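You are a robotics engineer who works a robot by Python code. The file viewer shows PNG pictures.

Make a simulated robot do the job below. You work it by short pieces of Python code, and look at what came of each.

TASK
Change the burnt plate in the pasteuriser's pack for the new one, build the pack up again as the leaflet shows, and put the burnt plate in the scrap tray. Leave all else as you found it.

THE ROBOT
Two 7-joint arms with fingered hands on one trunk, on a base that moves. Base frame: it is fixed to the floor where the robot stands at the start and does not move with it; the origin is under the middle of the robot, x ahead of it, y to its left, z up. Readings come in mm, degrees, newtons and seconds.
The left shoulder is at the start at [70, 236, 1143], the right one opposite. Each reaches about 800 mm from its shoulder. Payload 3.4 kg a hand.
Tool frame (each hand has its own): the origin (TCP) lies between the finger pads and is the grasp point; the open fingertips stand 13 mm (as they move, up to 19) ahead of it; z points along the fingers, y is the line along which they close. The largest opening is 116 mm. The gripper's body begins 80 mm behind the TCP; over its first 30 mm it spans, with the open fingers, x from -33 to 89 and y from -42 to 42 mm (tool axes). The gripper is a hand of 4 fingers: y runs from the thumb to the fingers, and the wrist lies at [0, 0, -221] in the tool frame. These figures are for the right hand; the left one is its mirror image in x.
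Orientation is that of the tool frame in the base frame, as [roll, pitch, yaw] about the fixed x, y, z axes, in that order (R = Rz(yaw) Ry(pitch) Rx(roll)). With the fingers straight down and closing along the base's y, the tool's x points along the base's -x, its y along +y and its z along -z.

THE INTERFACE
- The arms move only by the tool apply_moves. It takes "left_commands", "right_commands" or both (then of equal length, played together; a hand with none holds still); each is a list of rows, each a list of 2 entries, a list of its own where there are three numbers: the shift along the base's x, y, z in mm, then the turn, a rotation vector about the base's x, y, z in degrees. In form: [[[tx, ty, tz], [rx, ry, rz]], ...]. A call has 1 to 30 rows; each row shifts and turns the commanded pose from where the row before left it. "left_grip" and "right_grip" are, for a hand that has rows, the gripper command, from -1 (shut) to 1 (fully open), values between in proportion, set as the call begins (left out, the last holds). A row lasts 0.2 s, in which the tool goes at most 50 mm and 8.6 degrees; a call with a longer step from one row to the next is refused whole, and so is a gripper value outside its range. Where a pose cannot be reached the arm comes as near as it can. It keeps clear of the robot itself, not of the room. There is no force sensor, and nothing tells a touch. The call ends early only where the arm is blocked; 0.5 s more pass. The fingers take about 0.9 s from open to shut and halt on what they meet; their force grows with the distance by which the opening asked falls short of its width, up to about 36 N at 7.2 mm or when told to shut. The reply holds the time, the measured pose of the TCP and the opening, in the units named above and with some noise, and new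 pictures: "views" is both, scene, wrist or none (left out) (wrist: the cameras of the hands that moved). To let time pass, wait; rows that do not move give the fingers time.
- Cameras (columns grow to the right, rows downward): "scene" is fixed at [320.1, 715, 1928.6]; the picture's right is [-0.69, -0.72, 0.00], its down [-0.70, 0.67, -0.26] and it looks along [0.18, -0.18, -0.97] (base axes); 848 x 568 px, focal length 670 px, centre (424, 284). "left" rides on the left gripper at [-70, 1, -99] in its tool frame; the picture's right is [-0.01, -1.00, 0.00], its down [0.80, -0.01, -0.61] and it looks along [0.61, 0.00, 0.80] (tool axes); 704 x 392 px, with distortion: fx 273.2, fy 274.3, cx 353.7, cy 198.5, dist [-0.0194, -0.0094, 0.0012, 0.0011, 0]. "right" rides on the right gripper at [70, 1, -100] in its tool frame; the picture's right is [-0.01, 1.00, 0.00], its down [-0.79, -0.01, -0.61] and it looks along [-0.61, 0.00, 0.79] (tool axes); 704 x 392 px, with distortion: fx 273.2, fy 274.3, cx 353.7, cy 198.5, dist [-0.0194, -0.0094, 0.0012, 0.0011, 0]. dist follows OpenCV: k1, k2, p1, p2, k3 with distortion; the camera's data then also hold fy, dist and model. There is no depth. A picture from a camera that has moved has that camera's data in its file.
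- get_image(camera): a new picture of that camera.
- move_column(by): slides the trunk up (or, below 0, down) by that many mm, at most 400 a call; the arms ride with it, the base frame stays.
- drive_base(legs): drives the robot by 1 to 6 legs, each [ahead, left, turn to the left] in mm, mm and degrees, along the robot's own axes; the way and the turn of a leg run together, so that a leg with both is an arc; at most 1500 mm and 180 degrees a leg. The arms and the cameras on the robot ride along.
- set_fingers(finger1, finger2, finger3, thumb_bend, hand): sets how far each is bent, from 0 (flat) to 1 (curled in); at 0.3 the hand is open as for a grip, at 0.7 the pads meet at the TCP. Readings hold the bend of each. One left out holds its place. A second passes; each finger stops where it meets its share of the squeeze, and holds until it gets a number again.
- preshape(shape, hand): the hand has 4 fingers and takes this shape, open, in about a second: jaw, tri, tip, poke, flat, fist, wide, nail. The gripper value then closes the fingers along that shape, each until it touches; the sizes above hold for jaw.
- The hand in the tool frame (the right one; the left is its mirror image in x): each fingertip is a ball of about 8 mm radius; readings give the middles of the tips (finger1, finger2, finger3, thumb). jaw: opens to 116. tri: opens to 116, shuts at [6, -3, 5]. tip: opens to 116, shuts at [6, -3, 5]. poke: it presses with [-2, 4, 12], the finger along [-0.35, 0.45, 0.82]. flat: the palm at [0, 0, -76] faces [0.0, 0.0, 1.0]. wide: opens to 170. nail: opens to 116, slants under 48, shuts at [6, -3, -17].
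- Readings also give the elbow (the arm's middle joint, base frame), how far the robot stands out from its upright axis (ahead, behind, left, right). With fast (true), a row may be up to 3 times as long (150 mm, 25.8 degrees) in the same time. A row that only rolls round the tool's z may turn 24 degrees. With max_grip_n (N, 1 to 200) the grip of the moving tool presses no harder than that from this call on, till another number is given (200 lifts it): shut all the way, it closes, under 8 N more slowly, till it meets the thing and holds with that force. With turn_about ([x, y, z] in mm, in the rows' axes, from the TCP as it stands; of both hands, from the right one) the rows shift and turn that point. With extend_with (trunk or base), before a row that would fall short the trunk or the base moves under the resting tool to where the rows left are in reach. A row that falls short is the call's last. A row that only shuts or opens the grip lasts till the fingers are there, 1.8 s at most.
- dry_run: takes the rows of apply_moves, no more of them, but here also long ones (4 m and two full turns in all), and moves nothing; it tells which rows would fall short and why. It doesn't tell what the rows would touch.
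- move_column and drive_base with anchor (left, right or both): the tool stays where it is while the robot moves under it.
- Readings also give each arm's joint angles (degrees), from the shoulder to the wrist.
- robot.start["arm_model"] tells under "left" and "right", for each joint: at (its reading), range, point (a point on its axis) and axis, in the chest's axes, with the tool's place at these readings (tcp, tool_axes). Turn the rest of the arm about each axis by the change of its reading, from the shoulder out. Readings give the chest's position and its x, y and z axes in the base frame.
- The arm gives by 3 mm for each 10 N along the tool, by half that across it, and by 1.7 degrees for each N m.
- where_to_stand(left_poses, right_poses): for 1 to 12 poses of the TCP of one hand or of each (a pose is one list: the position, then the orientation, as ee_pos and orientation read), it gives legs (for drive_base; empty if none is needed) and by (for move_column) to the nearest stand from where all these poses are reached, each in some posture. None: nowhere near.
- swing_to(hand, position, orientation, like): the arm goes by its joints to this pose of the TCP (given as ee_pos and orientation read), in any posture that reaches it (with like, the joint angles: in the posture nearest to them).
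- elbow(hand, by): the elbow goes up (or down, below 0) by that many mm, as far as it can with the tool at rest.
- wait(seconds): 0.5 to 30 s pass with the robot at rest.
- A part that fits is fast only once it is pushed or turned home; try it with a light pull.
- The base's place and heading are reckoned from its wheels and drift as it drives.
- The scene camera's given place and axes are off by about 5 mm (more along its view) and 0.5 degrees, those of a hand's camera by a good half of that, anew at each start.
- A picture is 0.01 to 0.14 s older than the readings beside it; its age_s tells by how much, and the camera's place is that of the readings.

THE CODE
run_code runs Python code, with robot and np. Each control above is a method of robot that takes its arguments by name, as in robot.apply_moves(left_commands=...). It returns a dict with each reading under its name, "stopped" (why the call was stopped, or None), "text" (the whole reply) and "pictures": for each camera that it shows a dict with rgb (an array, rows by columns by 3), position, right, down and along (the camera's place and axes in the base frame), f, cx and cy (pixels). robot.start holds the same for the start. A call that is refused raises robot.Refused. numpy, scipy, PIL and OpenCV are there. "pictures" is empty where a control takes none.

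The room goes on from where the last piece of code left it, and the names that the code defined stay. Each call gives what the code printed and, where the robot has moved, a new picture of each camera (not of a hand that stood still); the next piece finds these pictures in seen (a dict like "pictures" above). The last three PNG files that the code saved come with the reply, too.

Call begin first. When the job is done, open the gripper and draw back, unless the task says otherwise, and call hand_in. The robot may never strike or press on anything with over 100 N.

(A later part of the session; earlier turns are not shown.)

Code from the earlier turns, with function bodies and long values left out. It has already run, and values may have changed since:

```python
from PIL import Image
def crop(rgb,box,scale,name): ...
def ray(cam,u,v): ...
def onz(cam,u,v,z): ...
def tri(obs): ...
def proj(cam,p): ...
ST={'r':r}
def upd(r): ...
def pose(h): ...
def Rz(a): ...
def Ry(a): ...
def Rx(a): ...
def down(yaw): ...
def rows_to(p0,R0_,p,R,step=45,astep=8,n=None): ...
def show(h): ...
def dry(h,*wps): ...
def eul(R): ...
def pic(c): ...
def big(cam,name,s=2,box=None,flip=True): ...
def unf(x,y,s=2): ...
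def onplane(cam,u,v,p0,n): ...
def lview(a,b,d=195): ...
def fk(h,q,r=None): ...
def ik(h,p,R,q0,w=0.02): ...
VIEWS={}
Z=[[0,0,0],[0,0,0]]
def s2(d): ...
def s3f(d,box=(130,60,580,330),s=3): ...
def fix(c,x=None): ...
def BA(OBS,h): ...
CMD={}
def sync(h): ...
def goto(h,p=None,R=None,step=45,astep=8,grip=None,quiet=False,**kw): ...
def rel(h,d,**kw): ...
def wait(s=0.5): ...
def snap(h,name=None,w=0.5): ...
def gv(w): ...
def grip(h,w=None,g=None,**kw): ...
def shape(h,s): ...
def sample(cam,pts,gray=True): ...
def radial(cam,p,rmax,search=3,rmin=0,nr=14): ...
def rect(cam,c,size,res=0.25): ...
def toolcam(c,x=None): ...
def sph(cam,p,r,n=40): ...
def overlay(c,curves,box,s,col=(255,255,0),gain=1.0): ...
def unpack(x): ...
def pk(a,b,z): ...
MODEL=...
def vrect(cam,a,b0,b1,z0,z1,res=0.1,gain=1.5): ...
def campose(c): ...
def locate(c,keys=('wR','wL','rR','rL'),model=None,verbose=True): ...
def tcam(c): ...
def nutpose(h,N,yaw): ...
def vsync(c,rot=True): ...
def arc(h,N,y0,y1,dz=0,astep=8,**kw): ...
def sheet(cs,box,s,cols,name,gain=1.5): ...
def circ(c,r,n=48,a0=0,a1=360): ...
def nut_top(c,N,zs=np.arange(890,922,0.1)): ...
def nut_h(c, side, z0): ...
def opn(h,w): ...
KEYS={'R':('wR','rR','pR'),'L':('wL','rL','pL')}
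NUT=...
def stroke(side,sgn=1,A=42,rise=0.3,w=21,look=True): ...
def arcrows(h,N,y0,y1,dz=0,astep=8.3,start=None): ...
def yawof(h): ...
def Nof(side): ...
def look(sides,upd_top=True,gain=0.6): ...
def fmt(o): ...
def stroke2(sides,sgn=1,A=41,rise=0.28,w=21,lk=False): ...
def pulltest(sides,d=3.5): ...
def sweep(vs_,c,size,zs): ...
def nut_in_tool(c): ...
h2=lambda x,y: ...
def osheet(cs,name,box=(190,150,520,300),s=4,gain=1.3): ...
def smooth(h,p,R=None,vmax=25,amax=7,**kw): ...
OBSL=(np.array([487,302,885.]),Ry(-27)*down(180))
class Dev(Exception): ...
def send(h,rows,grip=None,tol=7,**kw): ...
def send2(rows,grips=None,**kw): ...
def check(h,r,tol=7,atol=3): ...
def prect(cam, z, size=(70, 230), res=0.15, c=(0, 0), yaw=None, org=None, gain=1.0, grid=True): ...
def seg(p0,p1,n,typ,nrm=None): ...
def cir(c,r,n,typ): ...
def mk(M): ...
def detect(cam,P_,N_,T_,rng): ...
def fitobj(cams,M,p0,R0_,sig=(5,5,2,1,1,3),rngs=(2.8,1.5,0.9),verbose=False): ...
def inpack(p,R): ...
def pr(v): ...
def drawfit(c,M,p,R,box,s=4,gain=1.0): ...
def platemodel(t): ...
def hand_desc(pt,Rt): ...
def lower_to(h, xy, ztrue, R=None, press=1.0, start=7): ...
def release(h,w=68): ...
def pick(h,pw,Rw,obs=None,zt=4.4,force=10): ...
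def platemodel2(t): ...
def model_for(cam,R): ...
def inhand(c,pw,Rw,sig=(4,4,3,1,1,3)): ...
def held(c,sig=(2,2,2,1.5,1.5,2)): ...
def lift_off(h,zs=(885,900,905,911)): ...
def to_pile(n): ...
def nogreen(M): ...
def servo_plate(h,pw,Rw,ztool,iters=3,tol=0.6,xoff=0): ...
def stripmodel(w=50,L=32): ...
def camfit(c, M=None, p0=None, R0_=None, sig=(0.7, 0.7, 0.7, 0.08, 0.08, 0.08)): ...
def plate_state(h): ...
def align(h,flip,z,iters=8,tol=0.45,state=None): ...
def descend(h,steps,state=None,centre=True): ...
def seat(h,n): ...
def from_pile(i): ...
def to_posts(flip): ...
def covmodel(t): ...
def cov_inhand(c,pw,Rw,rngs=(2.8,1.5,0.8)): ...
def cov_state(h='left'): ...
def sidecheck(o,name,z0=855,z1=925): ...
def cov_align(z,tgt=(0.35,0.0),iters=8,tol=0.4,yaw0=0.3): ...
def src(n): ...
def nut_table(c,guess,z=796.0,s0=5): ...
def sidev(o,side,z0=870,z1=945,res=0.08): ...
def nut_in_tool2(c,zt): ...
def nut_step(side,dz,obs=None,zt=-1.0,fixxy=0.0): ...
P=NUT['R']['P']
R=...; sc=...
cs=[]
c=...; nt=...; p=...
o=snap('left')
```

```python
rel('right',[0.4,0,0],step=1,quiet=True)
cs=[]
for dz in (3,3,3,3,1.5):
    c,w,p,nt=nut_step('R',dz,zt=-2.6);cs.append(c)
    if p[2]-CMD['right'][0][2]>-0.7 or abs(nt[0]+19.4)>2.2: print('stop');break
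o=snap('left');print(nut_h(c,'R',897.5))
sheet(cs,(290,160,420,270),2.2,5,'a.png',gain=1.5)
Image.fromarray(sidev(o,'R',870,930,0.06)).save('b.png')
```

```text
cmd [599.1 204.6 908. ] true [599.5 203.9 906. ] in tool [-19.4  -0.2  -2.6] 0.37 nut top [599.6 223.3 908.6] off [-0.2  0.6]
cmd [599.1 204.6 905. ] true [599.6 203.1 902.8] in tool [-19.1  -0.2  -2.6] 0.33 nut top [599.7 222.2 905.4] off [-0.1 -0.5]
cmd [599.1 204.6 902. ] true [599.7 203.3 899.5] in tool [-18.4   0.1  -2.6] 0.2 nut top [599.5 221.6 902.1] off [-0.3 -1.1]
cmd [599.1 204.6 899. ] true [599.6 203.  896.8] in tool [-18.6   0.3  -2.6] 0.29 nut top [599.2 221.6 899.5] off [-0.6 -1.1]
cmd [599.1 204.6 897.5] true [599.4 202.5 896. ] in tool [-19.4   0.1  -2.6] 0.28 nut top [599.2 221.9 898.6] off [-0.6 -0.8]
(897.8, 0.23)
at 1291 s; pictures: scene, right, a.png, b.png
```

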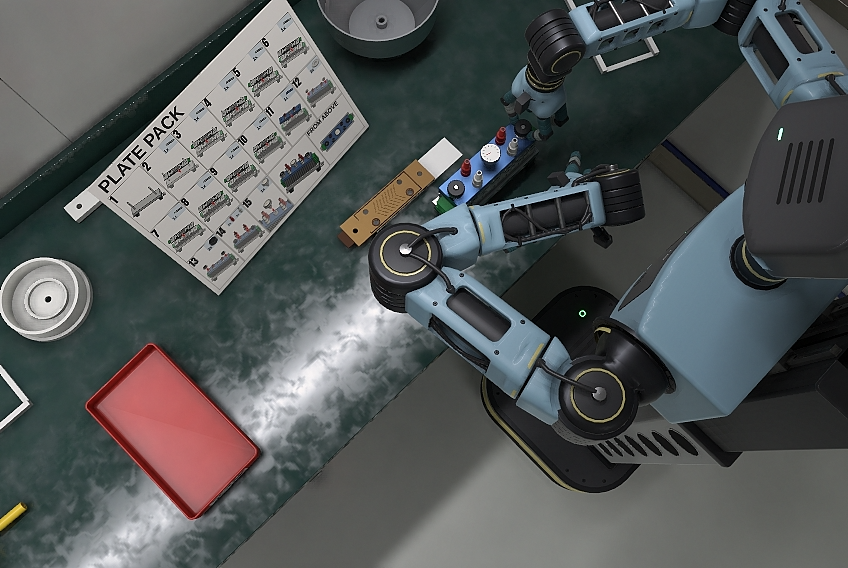

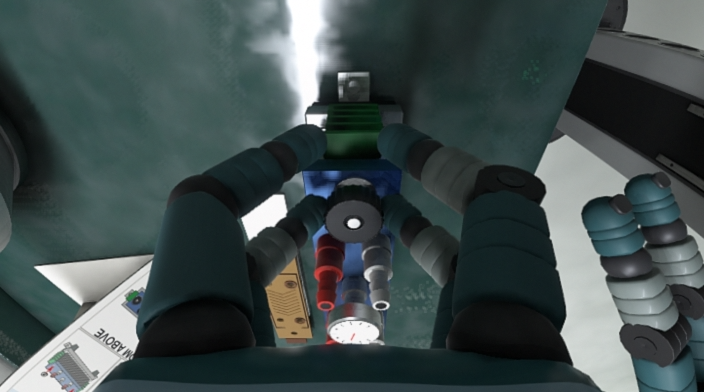

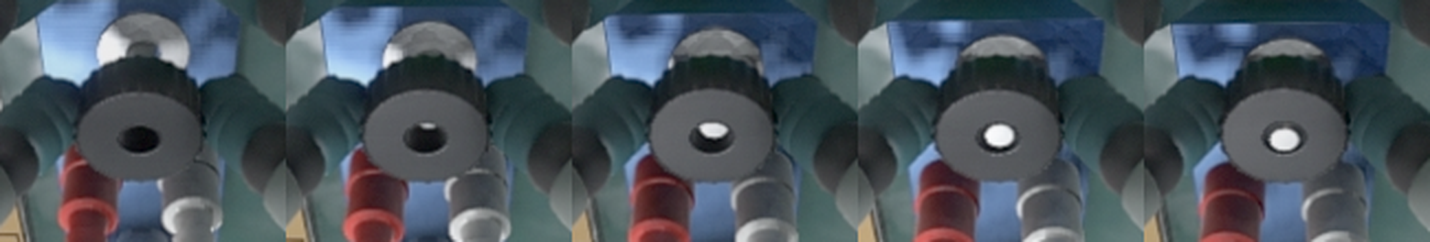

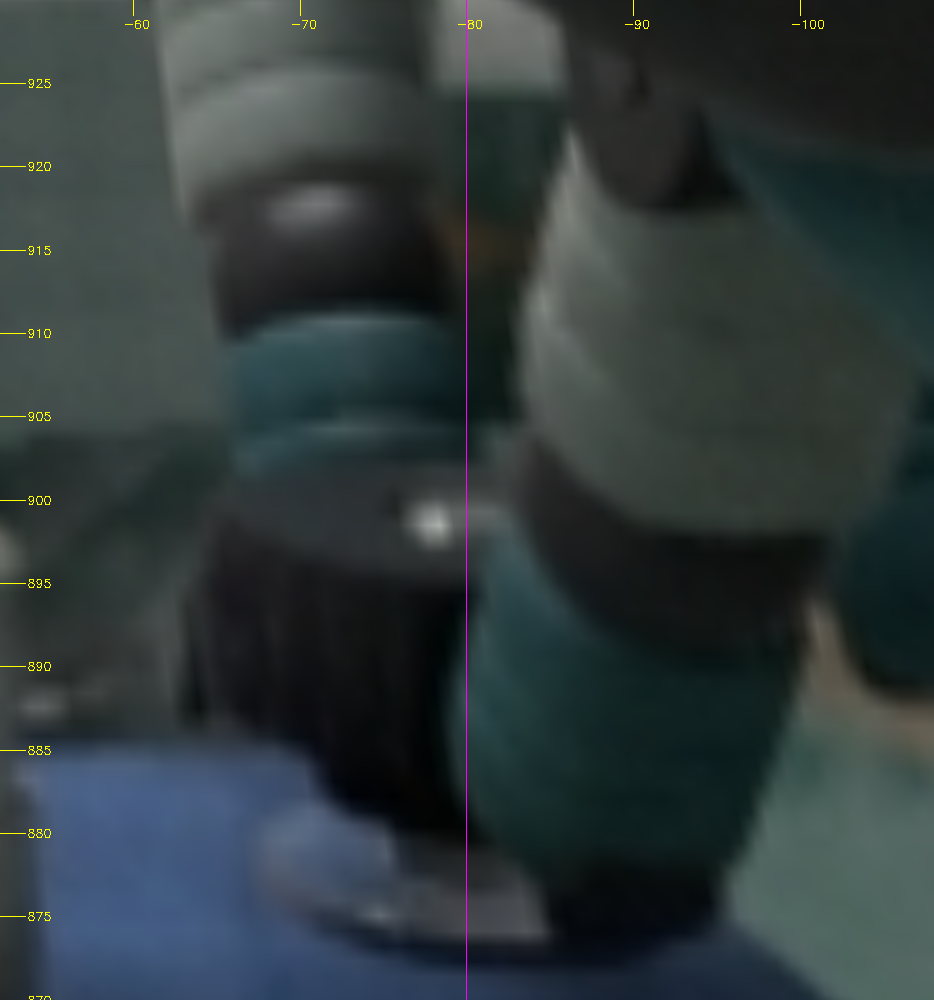

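```python
NUT['R']['top']=897.5;NUT['R']['n']=0;NUT['R']['log']=[]
CMD['right']=(np.array([599.4,203.2,895.8]),CMD['right'][1])
send('right',arcrows('right',Nof('R'),90,49,dz=-0.15))
print(fmt(look('R',upd_top=False,gain=0)))
cs=[NUT['R']['c']]
for i in range(6):
    stroke2('R',sgn=-1,rise=0.26,lk=(i in (0,3)))
    if i==3: cs.append(NUT['R']['c'])
print(fmt(look('R',upd_top=False,gain=0)));cs.append(NUT['R']['c'])
print(pulltest('R',3.0));cs.append(NUT['R']['c'])
sheet(cs,(290,160,420,270),2.7,4,'a.png',gain=1.5)
```

```text
R n=0 top 897.0 sc 0.26 e [-0.9 -0.4 -0.4]
R n=0 top 897.9 sc 0.24 e [ 0.3  0.7 -1.6]
R n=-3 top 897.1 sc 0.25 e [-0.   1.3  0.9]
R n=-6 top 895.1 sc 0.26 e [-0.8 -0.5  1.8]
  pull: R n=-6 top 895.4 sc 0.26 e [-0.8 -0.1 -0.5] expected [896.3]
{'R': -0.8999999999999773}
at 1344 s; pictures: scene, right, a.png
```

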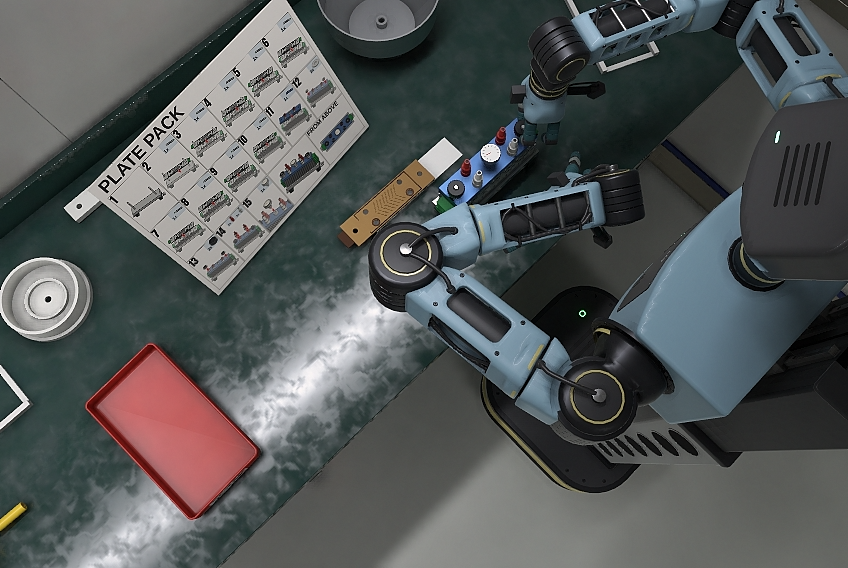

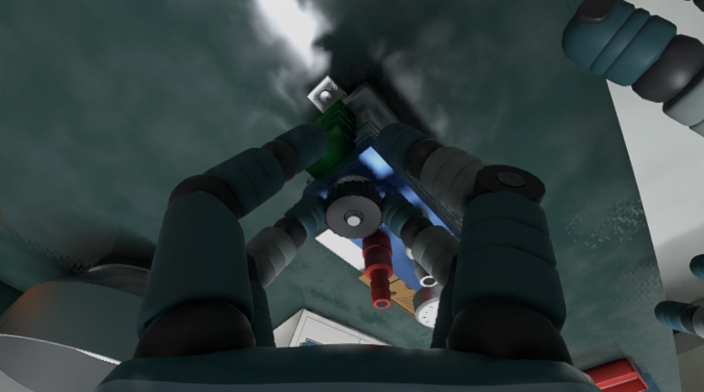

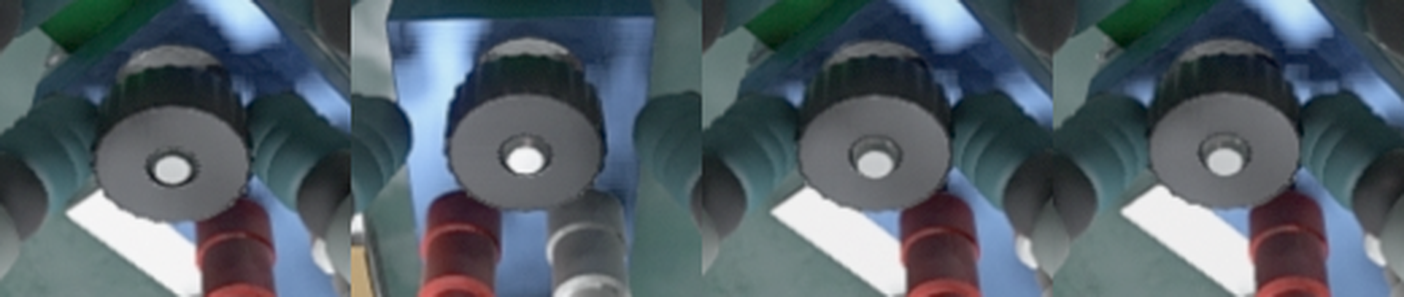

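```python
NUT['R']['top']=895.8
send('right',[Z,Z,Z]+arcrows('right',Nof('R'),yawof('right'),90),gv(41))
o=snap('left','both_half_obs')
smooth('left',[440,302,950],down(180),vmax=25)
smooth('left',[440,400,950],down(180),vmax=30)
shape('left','jaw');send('left',[Z],gv(41))
smooth('left',[560,430,960],down(90),vmax=30)
p,R=nutpose('left',Nof('L')+[0,0,35],90)
smooth('left',p,R,vmax=20)
c=snap('left');pt,Rt=locate(c,KEYS['L']);CMD['left']=(CMD['left'][0]+0.6*(pt-CMD['left'][0]),CMD['left'][1])
smooth('left',*nutpose('left',Nof('L'),90),vmax=10)
print(fmt(look('RL')))
osheet([o],'b.png')
```

```text
loc ['wL', 'rL', 'pL'] corr [ 0.7 -1.9 -2.1] tcp [598.7 401.1 927.9] cmd [598.6 401.7 929.1] read [597.7 402.8 928.4] rot err [0.0, -0.01, -0.23] res 2.1
R n=-6 top 896.8 sc 0.23 e [0.5 0.4 0.6]  L n=-6 top 895.8 sc 0.16 e [0.6 0.5 0.8]
at 1363 s; pictures: scene, right, left, b.png
```

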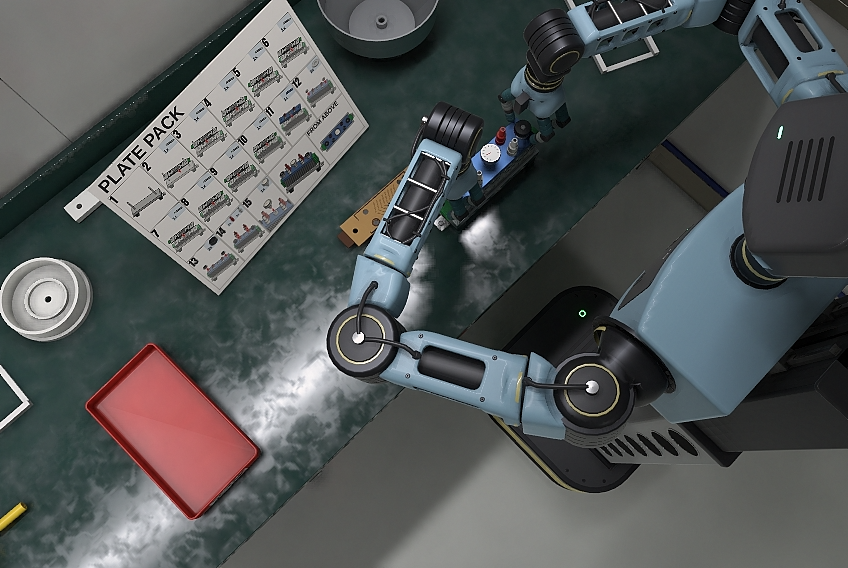

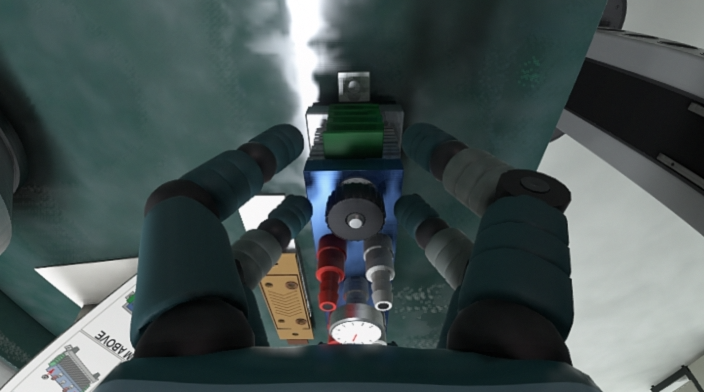

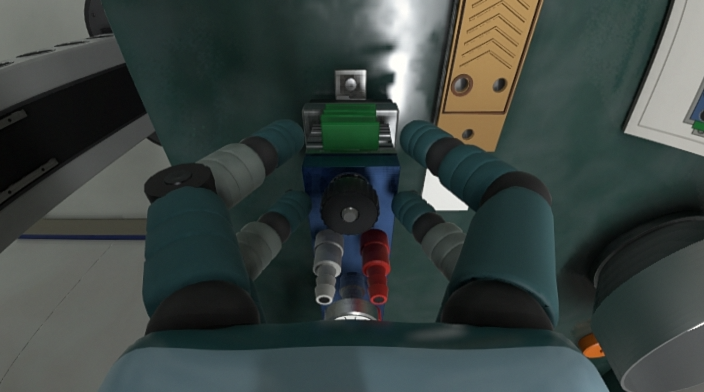

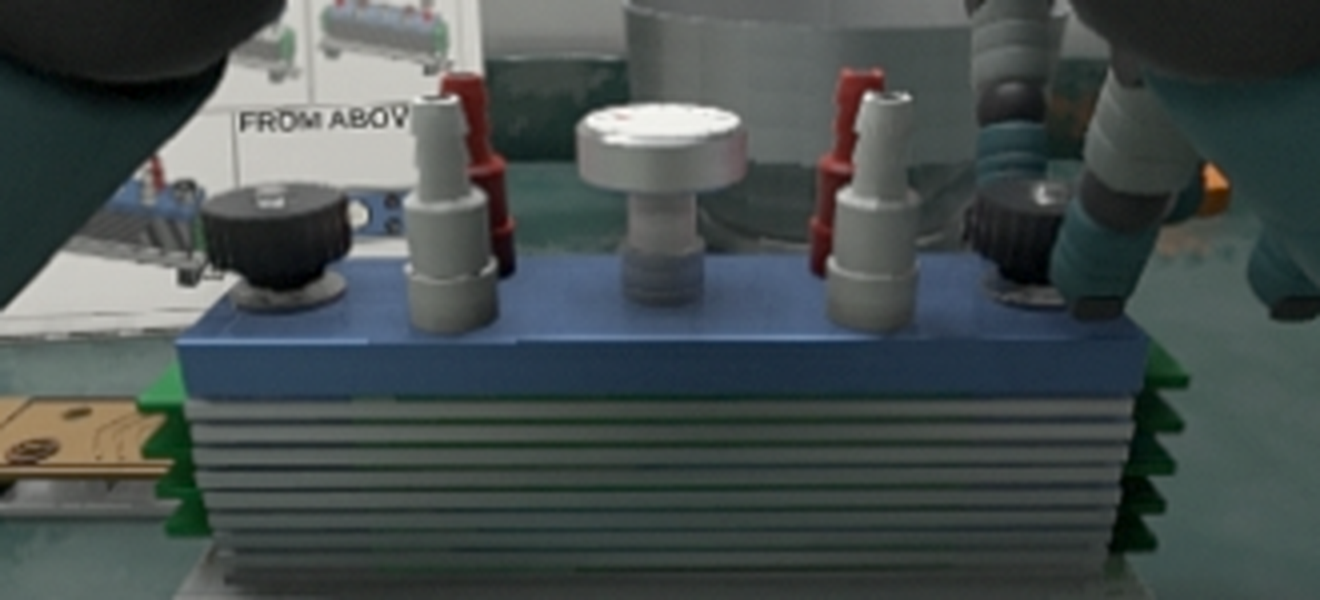

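```python
NUT['R']['top']=896.2
for i in range(6):
    stroke2('RL',sgn=-1,rise=0.22,lk=(i in (2,5)))
print(fmt(look('RL',upd_top=False,gain=0)))
sheet([NUT['R']['c'],NUT['L']['c']],(290,160,420,270),4,2,'a.png',gain=1.5)
```

```text
R n=-8 top 896.1 sc 0.23 e [0.3 0.2 0.5]  L n=-8 top 895.3 sc 0.15 e [-0.   0.7  0.8]
R n=-11 top 895.4 sc 0.24 e [0.7 0.8 1.1]  L n=-11 top 894.5 sc 0.16 e [ 0.1 -0.9  0.7]
R n=-12 top 894.4 sc 0.25 e [-0.7 -0.   1.2]  L n=-12 top 893.9 sc 0.20 e [-0.   0.7  0.2]
at 1410 s; pictures: scene, right, left, a.png
```

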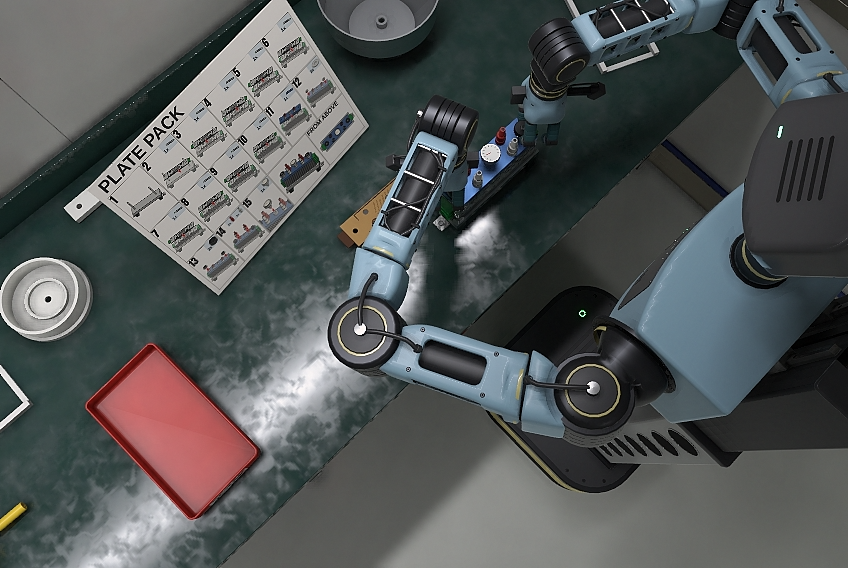

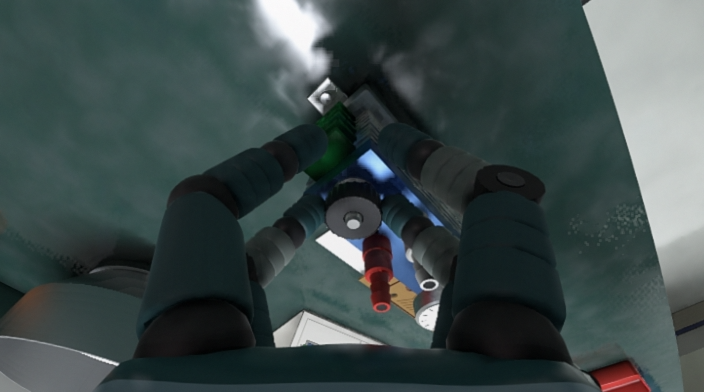

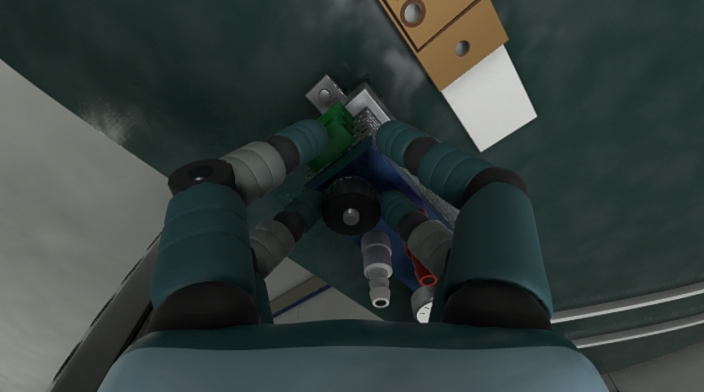

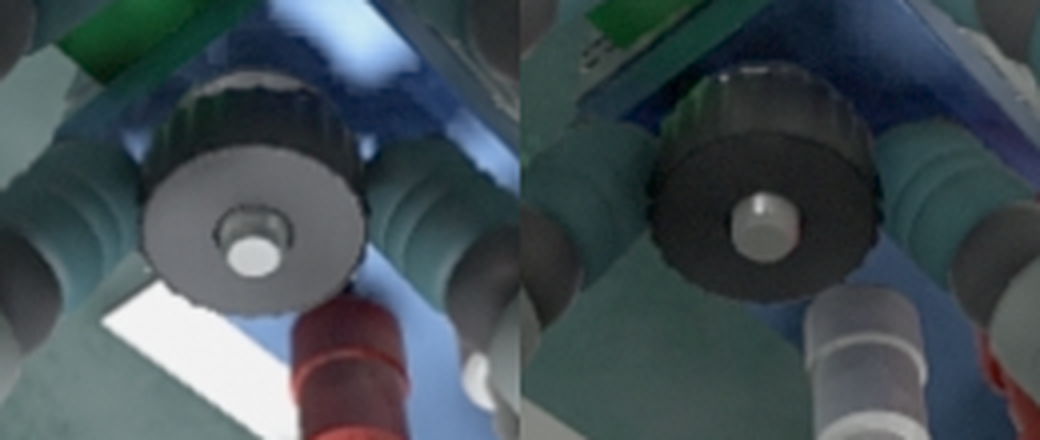

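```python
from scipy.ndimage import gaussian_filter1d
def unwrap(c,side,span=60):
    cf=tcam(c);P=NUT[side]['P'];top=NUT[side]['top'];v=cf['position'][:2]-P;a0=np.degrees(np.arctan2(v[1],v[0]))
    a0=round(a0)
    A=np.arange(a0-span,a0+span,0.25);Zs=np.arange(top+2,top-14,-0.1)
    ZZ,AA=np.meshgrid(Zs,A,indexing='ij');pts=np.stack([P[0]+14.6*np.cos(np.radians(AA)),P[1]+14.6*np.sin(np.radians(AA)),ZZ],-1)
    return A,Zs,sample(cf,pts)
def ribphase(c,side,N=None):
    A,Zs,im=unwrap(c,side,50);top=NUT[side]['top'];g=np.log(im[(Zs<top-2.5)&(Zs>top-9)].mean(-1).mean(0)+2);g=(g-gaussian_filter1d(g,40))*np.hanning(len(g))**0.5
    if N is None: return [(n,round(abs((g*np.exp(1j*n*np.radians(A))).mean())*1000,1)) for n in (16,18,20,22,24,26,28,30,32,36)]
    z=(g*np.exp(1j*N*np.radians(A))).mean();return round(np.degrees(np.angle(z))/N,1),round(abs(z)*1000,1)
UW={'R':[],'L':[]}
def stroke_log(sides,rise=0.22,w=21):
    H={sd:NUT[sd]['h'] for sd in sides};op={h:gv(41) for h in H.values()}
    if any(abs(yawof(H[sd])-90)>1 for sd in sides): to90(sides)
    send2({H[sd]:arcrows(H[sd],Nof(sd),90,131,astep=7.5) for sd in sides},op)
    r=send2({H[sd]:[Z,Z]+arcrows(H[sd],Nof(sd),131,49,dz=-rise) for sd in sides},{h:gv(w) for h in H.values()})
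    for sd in sides: NUT[sd]['n']-=1;NUT[sd]['top']-=rise
    print('   end ori',[r[H[sd]+'_orientation'] for sd in sides],[r[H[sd]+'_grip_width'] for sd in sides])
    return to90(sides)
def to90(sides):
    H={sd:NUT[sd]['h'] for sd in sides};op={h:gv(41) for h in H.values()}
    send2({H[sd]:[Z,Z,Z]+arcrows(H[sd],Nof(sd),yawof(H[sd]),90,astep=7.5) for sd in sides},op)
    o=look(sides);print(fmt(o),' ribs',[ribphase(NUT[sd]['c'],sd,NRIB) for sd in sides])
    for sd in sides: UW[sd].append(unwrap(NUT[sd]['c'],sd)[2])
    return o
NRIB=None
to90('RL')
def uwsheet(name,k=8):
    cols=[np.vstack([255*(np.clip(u,0,255)/255)**0.5 for u in UW[sd][-k:]]) for sd in 'RL']
    n=max(len(x) for x in cols);cols=[np.pad(x,((0,n-len(x)),(0,4),(0,0))) for x in cols]
    Image.fromarray(np.hstack(cols).astype(np.uint8)).save(name)
uwsheet('u.png')
for k in ['n0','n1','n2','n3']:
    c=VIEWS[k];print(k,c['h'],c['r']['time'],campose(c)[0])
```

```text
R n=-12 top 895.0 sc 0.24 e [-0.3 -0.2  1.2]  L n=-12 top 894.3 sc 0.15 e [0.4 1.4 0.5]  ribs [[(16, np.float64(9.3)), (18, np.float64(9.0)), (20, np.float64(19.8)), (22, np.float64(19.9)), (24, np.float64(4.2)), (26, np.float64(18.5)), (28, np.float64(18.8)), (30, np.float64(5.4)), (32, np.float64(5.6)), (36, np.float64(1.7))], [(16, np.float64(1.1)), (18, np.float64(4.2)), (20, np.float64(13.9)), (22, np.float64(15.9)), (24, np.float64(9.2)), (26, np.float64(13.0)), (28, np.float64(10.9)), (30, np.float64(3.4)), (32, np.float64(3.6)), (36, np.float64(1.5))]]
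n0 right 168.9 [588.1 208.5 892.1]
n1 right 170.9 [588.2 208.  891.4]
n2 right 173.5 [599.3 203.9 892.4]
n3 right 176.2 [611.7 207.9 892.4]
at 1413 s; pictures: scene, right, left, u.png
```

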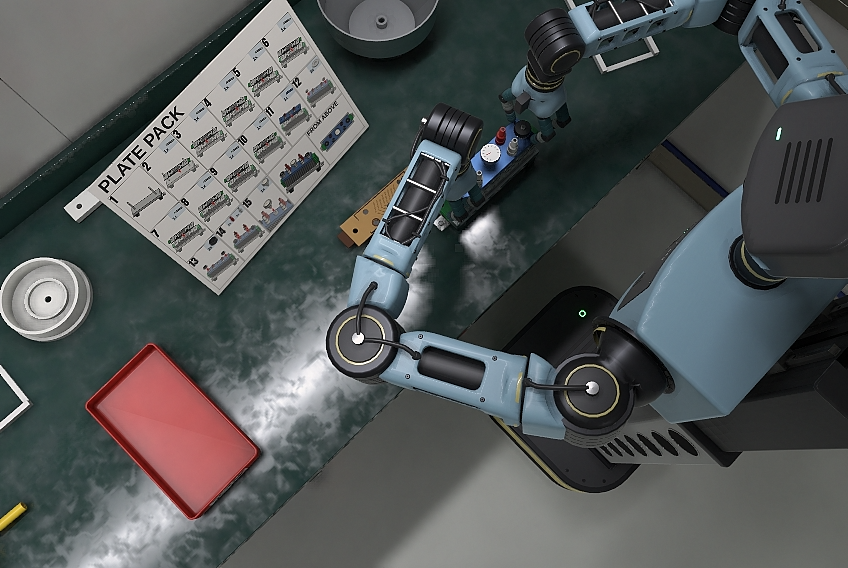

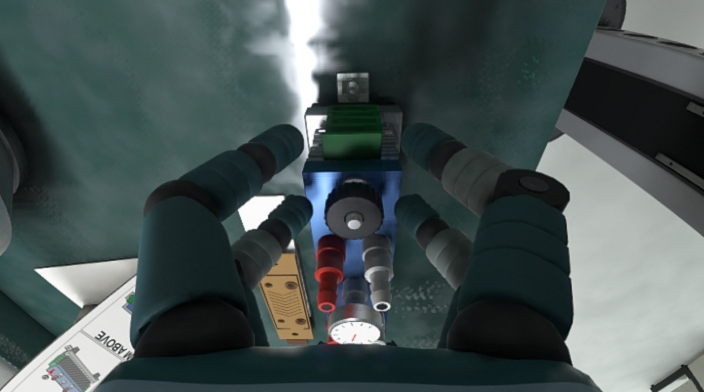

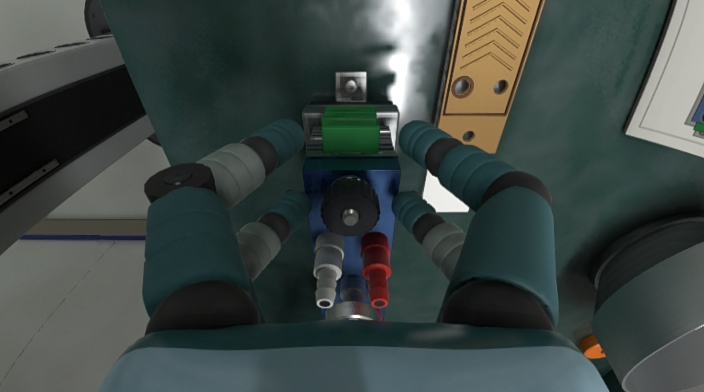

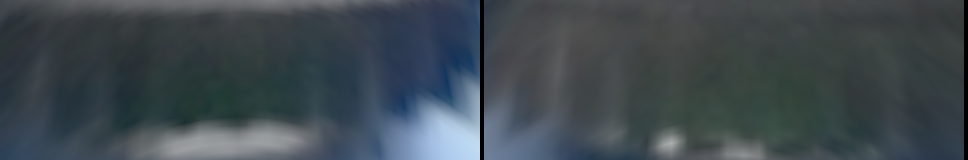

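```python
def ribphase(c,side,N=24):
    A,Zs,im=unwrap(c,side,56);top=NUT[side]['top'];g=np.log(im[(Zs<top-2.5)&(Zs>top-9)].mean(-1).mean(0)+2);g=(g-gaussian_filter1d(g,30));n=len(g)//2;out=[]
    for sl in (slice(0,n),slice(n,2*n)):
        z=(g[sl]*np.hanning(n)*np.exp(1j*N*np.radians(A[sl]))).mean();out.append((round(float(np.degrees(np.angle(z))/N),1),round(float(abs(z)*1000))))
    return out
NRIB=24
print([ribphase(NUT[sd]['c'],sd) for sd in 'RL'])
CR={'R':[NUT['R']['c']],'L':[NUT['L']['c']]}
for i in range(3):
    stroke_log('RL')
    for sd in 'RL': CR[sd].append(NUT[sd]['c'])
sheet(CR['R'][-4:]+CR['L'][-4:],(310,160,400,250),3.8,4,'a.png',gain=1.7)
```

```text
[[(-5.8, 28), (1.7, 34)], [(1.9, 28), (-5.6, 13)]]
   end ori [[-179.9, 0.0, -131.0], [179.9, -0.3, -131.1]] [22.5, 21.9]
R n=-13 top 894.8 sc 0.24 e [-0.8  0.2 -0.8]  L n=-13 top 894.1 sc 0.14 e [-0.4 -0.9  0.4]  ribs [[(-3.7, 27), (3.3, 33)], [(-3.9, 26), (4.3, 17)]]
   end ori [[180.0, 0.2, -131.1], [-179.9, -0.1, -131.4]] [21.7, 21.5]
R n=-14 top 894.4 sc 0.24 e [-0.3  0.4  1.5]  L n=-14 top 893.9 sc 0.15 e [-0.5  0.1  0.2]  ribs [[(6.3, 25), (-1.8, 33)], [(-3.5, 27), (3.8, 15)]]
   end ori [[-179.8, -0.1, -131.5], [-179.8, -0.2, -131.3]] [22.1, 22.2]
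R n=-15 top 894.5 sc 0.24 e [ 0.1 -0.6  0.8]  L n=-15 top 893.5 sc 0.15 e [0.9 0.3 1.1]  ribs [[(0.3, 27), (7.0, 28)], [(-5.9, 27), (1.2, 14)]]
at 1440 s; pictures: scene, a.png
```

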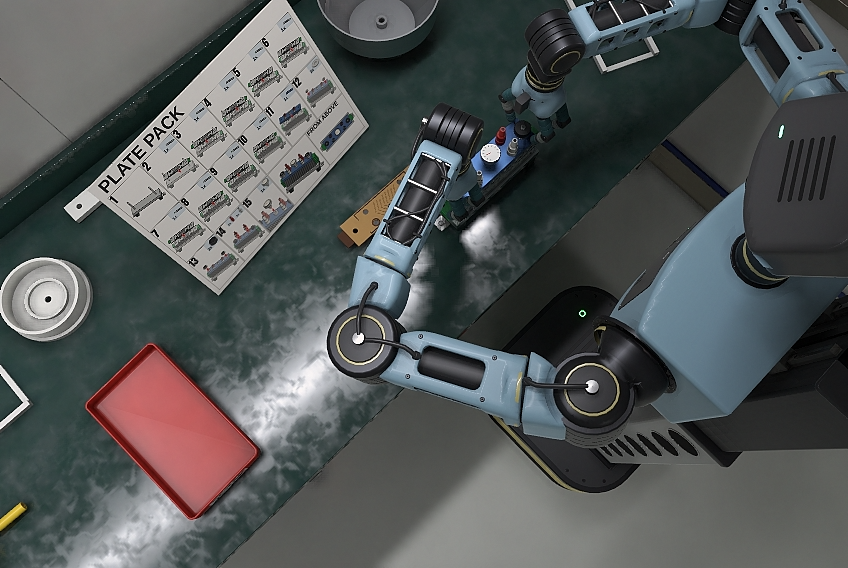

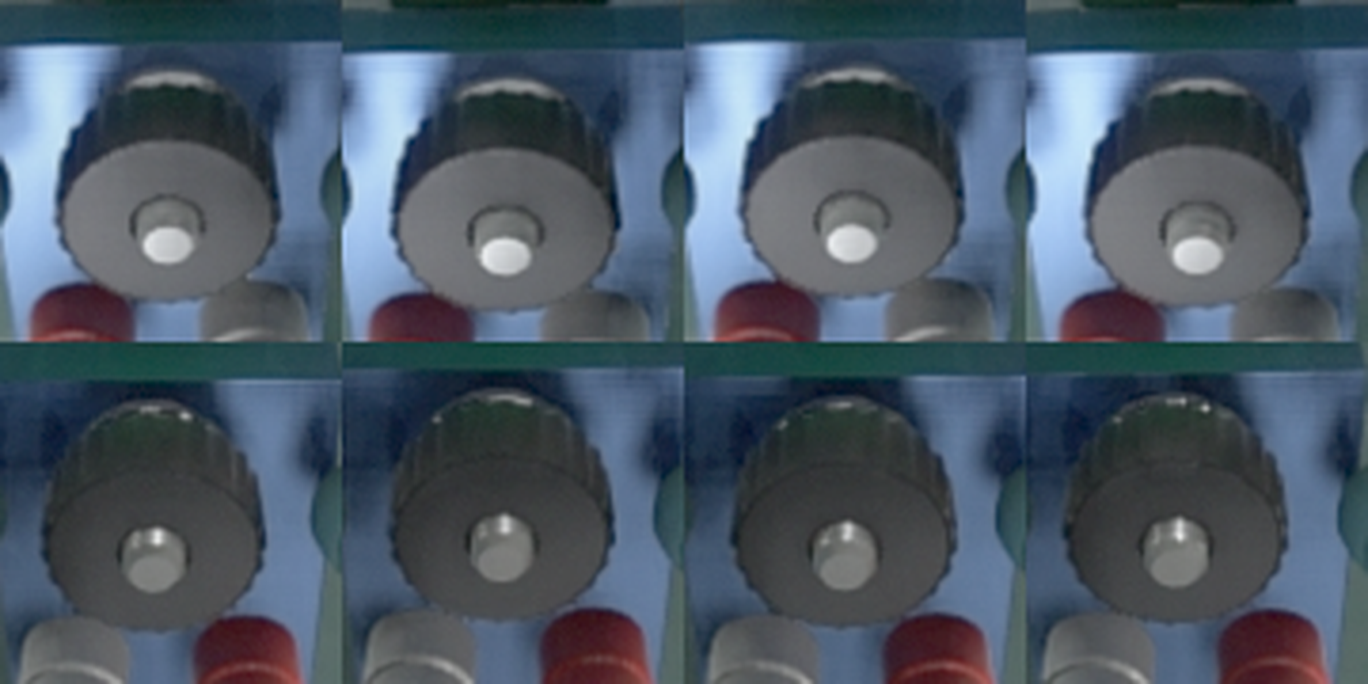

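```python
for i in range(4):
    stroke_log('RL',rise=0.18)
    for sd in 'RL': CR[sd].append(NUT[sd]['c'])
sheet(CR['R'][-4:]+CR['L'][-4:],(310,160,400,250),3.8,4,'a.png',gain=1.7)
```

```text
end ori [[-179.9, 0.2, -130.9], [179.9, -0.1, -131.2]] [20.6, 22.5]
R n=-16 top 894.2 sc 0.24 e [ 0.1 -0.4  0.3]  L n=-16 top 893.5 sc 0.15 e [ 0.5 -0.7  0.2]  ribs [[(4.4, 25), (-3.2, 28)], [(-4.7, 28), (2.8, 10)]]
   end ori [[-179.7, 0.1, -131.3], [179.8, 0.0, -131.2]] [21.6, 22.7]
R n=-17 top 894.1 sc 0.24 e [-1.1  0.9  0.7]  L n=-17 top 893.4 sc 0.13 e [-0.2  0.1  0.2]  ribs [[(5.4, 16), (-3.1, 27)], [(-1.9, 27), (5.2, 16)]]
   end ori [[-179.9, -0.3, -130.9], [-179.9, -0.1, -131.5]] [21.9, 20.9]
R n=-18 top 894.1 sc 0.24 e [0.  0.  0.5]  L n=-18 top 893.3 sc 0.16 e [-0.4  0.4  1.5]  ribs [[(-4.9, 25), (2.4, 30)], [(-4.2, 26), (3.3, 12)]]
   end ori [[-180.0, -0.1, -131.3], [-179.8, -0.1, -131.3]] [20.8, 21.1]
R n=-19 top 894.1 sc 0.23 e [-0.5 -0.7  1.2]  L n=-19 top 893.3 sc 0.14 e [ 0.6 -0.2  0.3]  ribs [[(-4.3, 22), (3.3, 29)], [(-2.8, 28), (4.9, 12)]]
at 1476 s; pictures: scene, a.png
```

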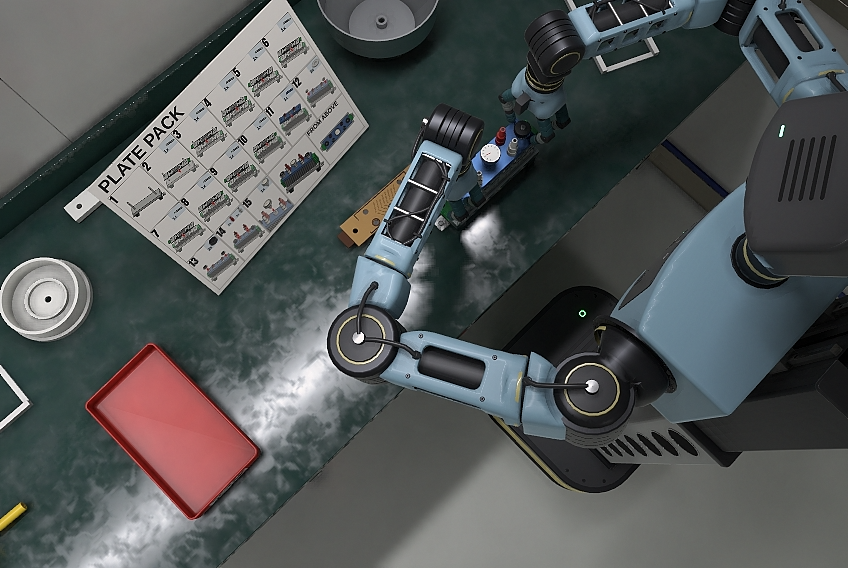

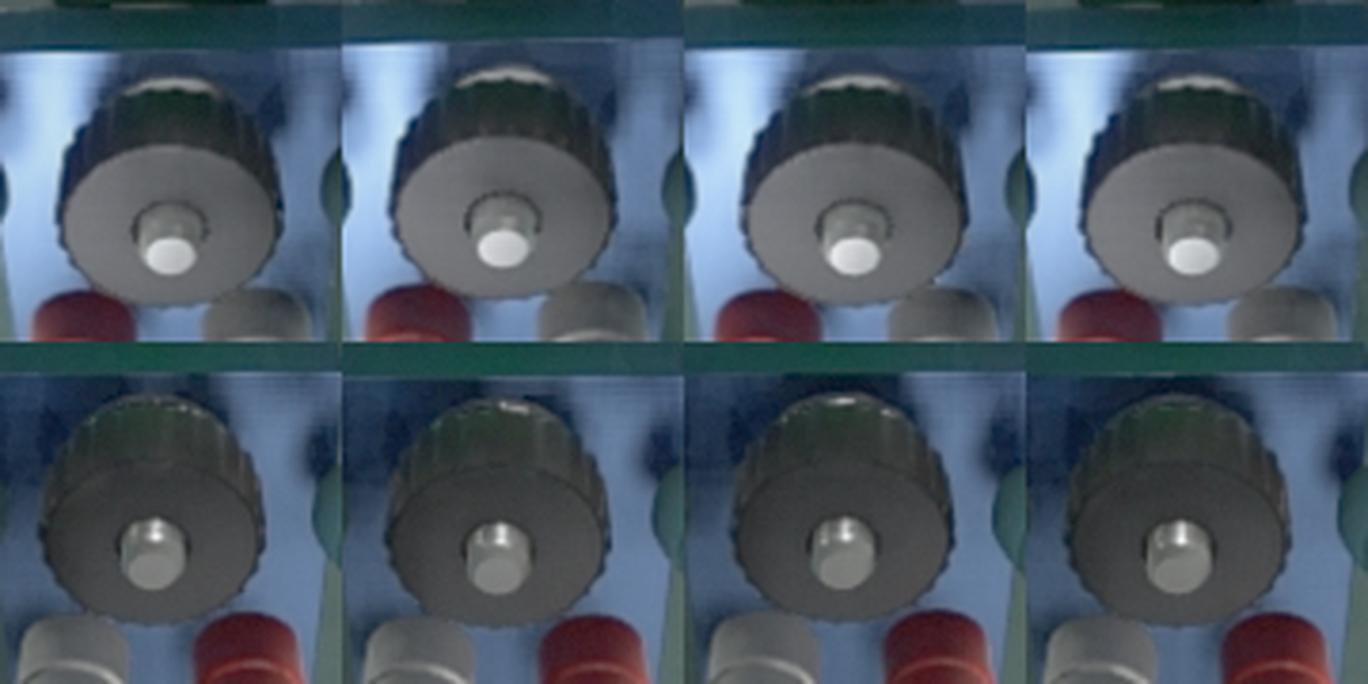

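```python
def nut_fit(c,side,z0):
    cf=tcam(c);P0=MODEL['p'+side].copy()
    best=np.array([P0[0],P0[1],z0]);v=cf['position'][:2]-best[:2];v/=np.linalg.norm(v);u=np.array([-v[1],v[0]])
    base=circ([0,0,0],1,180)
    for sz,su,n in ((2.5,1.5,13),(0.5,0.3,11),(0.1,0.08,5)):
        C=np.array([best+[u[0]*a,u[1]*a,b] for a in np.linspace(-su,su,9) for b in np.linspace(-sz,sz,n)])
        a=sample(cf,C[:,None]+base*13.5);b=sample(cf,C[:,None]+base*14.5);d=np.abs(a-b).sum(-1)/(a.sum(-1)+b.sum(-1)+20)
        sc=np.minimum(d,0.3).mean(1);best=C[np.argmax(sc)]
    return best
def unwrap2(c,side,span=56):
    cf=tcam(c);N=nut_fit(c,side,893.8);v=cf['position'][:2]-N[:2];a0=round(np.degrees(np.arctan2(v[1],v[0])))
    A=np.arange(a0-span,a0+span,0.25);Zs=np.arange(N[2]-2.5,N[2]-9,-0.15)
    ZZ,AA=np.meshgrid(Zs,A,indexing='ij');pts=np.stack([N[0]+14.6*np.cos(np.radians(AA)),N[1]+14.6*np.sin(np.radians(AA)),ZZ],-1)
    return A,sample(cf,pts),N
def ribphase2(c,side,N=24):
    A,im,Nn=unwrap2(c,side);g=np.log(im.mean(-1).mean(0)+2);g=(g-gaussian_filter1d(g,30));n=len(g)//2;out=[]
    for sl in (slice(0,n),slice(n,2*n)):
        z=(g[sl]*np.hanning(n)*np.exp(1j*N*np.radians(A[sl]))).mean();out.append((round(float(np.degrees(np.angle(z))/N),1),round(float(abs(z)*1000))))
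    return out,round(float(Nn[2]),2)
for sd in 'RL':
    print(sd,[ribphase2(c,sd) for c in CR[sd]])
for k in ['n0','n1','n2','n3']:
    c=VIEWS[k];locate(c,KEYS['R'],verbose=False);print(k,nut_h(c,'R',893.5))
H={'R':'right','L':'left'};op={h:gv(41) for h in H.values()}
send2({H[sd]:arcrows(H[sd],Nof(sd),90,110,astep=7.5) for sd in 'RL'},op)
send2({H[sd]:[Z,Z] for sd in 'RL'},{h:gv(21) for h in H.values()})
SEQ={'R':[],'L':[]};y=110
for i in range(9):
    if i: send2({H[sd]:arcrows(H[sd],Nof(sd),y,y-5) for sd in 'RL'});y-=5
    look('RL',upd_top=False,gain=0)
    for sd in 'RL': SEQ[sd].append(NUT[sd]['c'])
    print(y,[ribphase2(NUT[sd]['c'],sd) for sd in 'RL'],ST['r']['right_orientation'][2],ST['r']['left_orientation'][2])
sheet(SEQ['R']+SEQ['L'],(315,165,395,245),2,9,'a.png',gain=1.7)
```

```text
R [([(-3.2, 32), (4.4, 29)], 894.95), ([(-2.3, 31), (4.6, 30)], 894.73), ([(-6.5, 29), (0.5, 27)], 894.53), ([(1.9, 31), (-6.1, 25)], 894.42), ([(6.5, 28), (-1.0, 25)], 894.22), ([(6.9, 19), (-1.4, 23)], 894.07), ([(-2.6, 31), (4.7, 26)], 894.07), ([(-2.6, 26), (5.1, 25)], 894.12)]
L [([(-0.8, 25), (7.0, 17)], 894.32), ([(6.9, 22), (0.4, 22)], 894.02), ([(-5.3, 25), (2.1, 18)], 893.9), ([(7.0, 24), (-0.6, 16)], 893.53), ([(-6.4, 25), (1.1, 12)], 893.58), ([(7.1, 22), (-0.4, 23)], 893.23), ([(6.8, 23), (-0.2, 15)], 893.28), ([(-5.1, 24), (2.9, 15)], 893.33)]
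n0 (893.5, 0.26)
n1 (893.6, 0.26)
n2 (893.8, 0.24)
n3 (894.2, 0.18)
110 [([(-2.1, 32), (5.0, 27)], 894.43), ([(-7.2, 35), (0.6, 26)], 893.38)] -70.5 -70.4
105 [([(-1.8, 33), (5.9, 25)], 894.07), ([(7.0, 30), (-0.3, 23)], 893.55)] -75.1 -75.0
100 [([(-1.8, 27), (5.6, 22)], 894.07), ([(6.9, 24), (0.3, 17)], 893.38)] -80.2 -80.3
95 [([(-2.6, 33), (5.2, 24)], 893.9), ([(2.0, 20), (-4.8, 18)], 893.38)] -84.9 -85.0
90 [([(6.5, 19), (-0.4, 28)], 894.12), ([(-4.1, 22), (3.9, 24)], 893.53)] -90.0 -90.1
85 [([(2.7, 23), (-4.7, 30)], 893.9), ([(-5.1, 20), (2.2, 22)], 893.85)] -95.0 -95.2
80 [([(-2.8, 28), (5.0, 29)], 893.85), ([(3.7, 23), (-3.5, 30)], 893.43)] -99.9 -100.3
75 [([(-5.2, 24), (1.9, 29)], 893.85), ([(-2.6, 26), (5.2, 35)], 893.43)] -104.7 -105.2
70 [([(2.5, 28), (-4.2, 31)], 893.8), ([(-4.9, 24), (2.9, 24)], 893.38)] -109.9 -110.1
at 1491 s; pictures: scene, right, left, a.png
```

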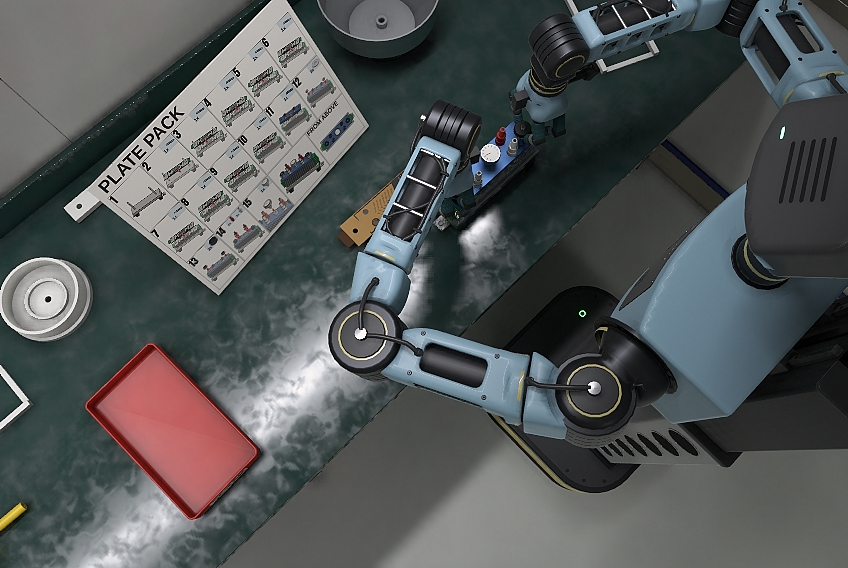

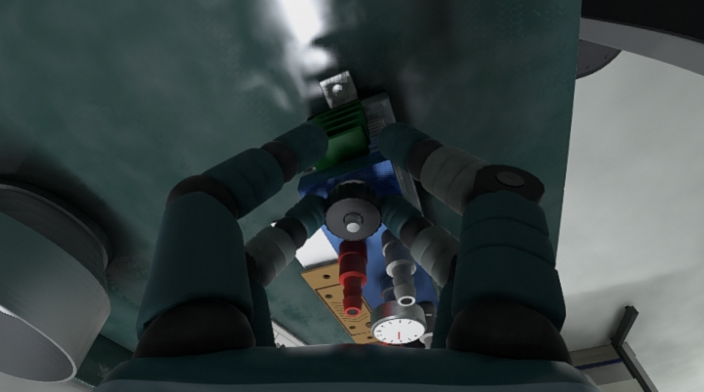

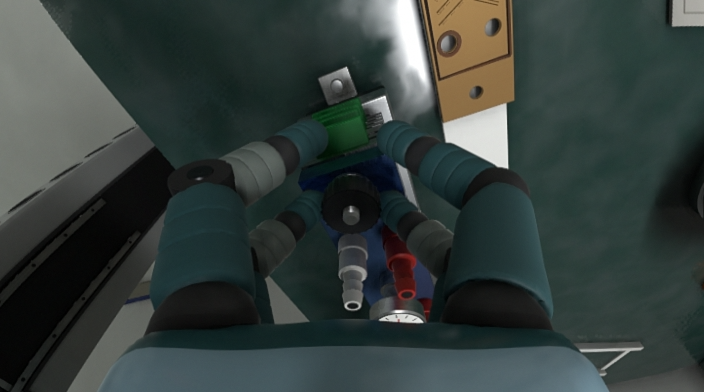

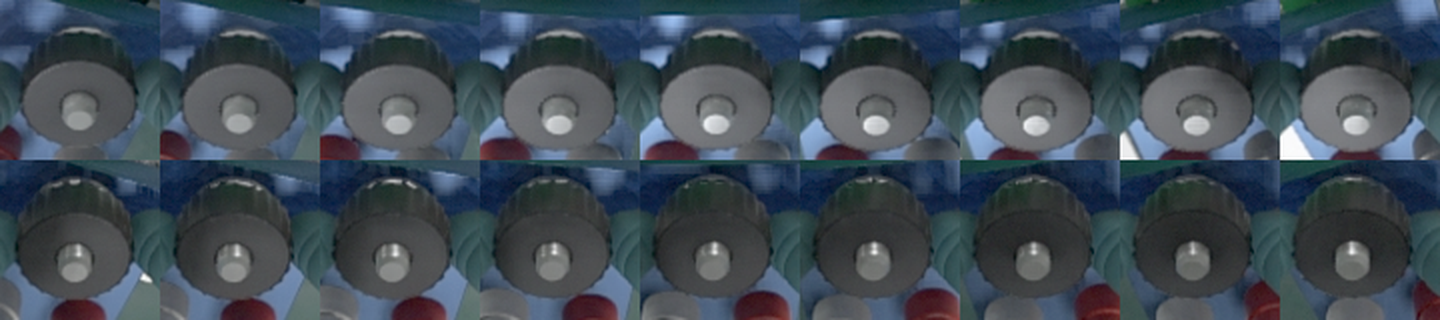

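```python
send2({H[sd]:[Z,Z,Z] for sd in 'RL'},op)
look('RL',upd_top=False,gain=0)
print('released',[ribphase2(NUT[sd]['c'],sd) for sd in 'RL'])
wait(3)
look('RL',upd_top=False,gain=0)
print('later',[ribphase2(NUT[sd]['c'],sd) for sd in 'RL'])
to90('RL')
print('at 90',[ribphase2(NUT[sd]['c'],sd) for sd in 'RL'])
print(NUT['R']['log'],NUT['L']['log'])
```

```text
released [([(3.5, 27), (-3.0, 30)], 893.8), ([(-6.0, 22), (1.4, 28)], 893.6)]
later [([(2.3, 26), (-4.0, 30)], 893.6), ([(-5.7, 23), (1.5, 27)], 893.43)]
R n=-19 top 894.2 sc 0.24 e [ 0.9 -0.1  0.9]  L n=-19 top 893.5 sc 0.14 e [-0.1 -0.  -0.3]  ribs [[(1.7, 27), (-6.0, 29)], [(-2.6, 26), (5.0, 12)]]
at 90 [([(3.6, 30), (-3.9, 28)], 894.07), ([(-4.5, 24), (3.2, 13)], 893.48)]
[(0, 897.9), (-3, 897.12), (-6, 896.8), (-8, 896.06), (-11, 895.4), (-12, 894.98), (-13, 894.76), (-14, 894.44), (-15, 894.52), (-16, 894.24), (-17, 894.06), (-18, 894.08), (-19, 894.1), (-19, 894.2)] [(-2, 896.46), (-5, 896.04), (-6, 895.8), (-8, 895.26), (-11, 894.5), (-12, 894.28), (-13, 894.06), (-14, 893.94), (-15, 893.52), (-16, 893.54), (-17, 893.36), (-18, 893.28), (-19, 893.3), (-19, 893.5)]
at 1499 s; pictures: scene, right, left
```

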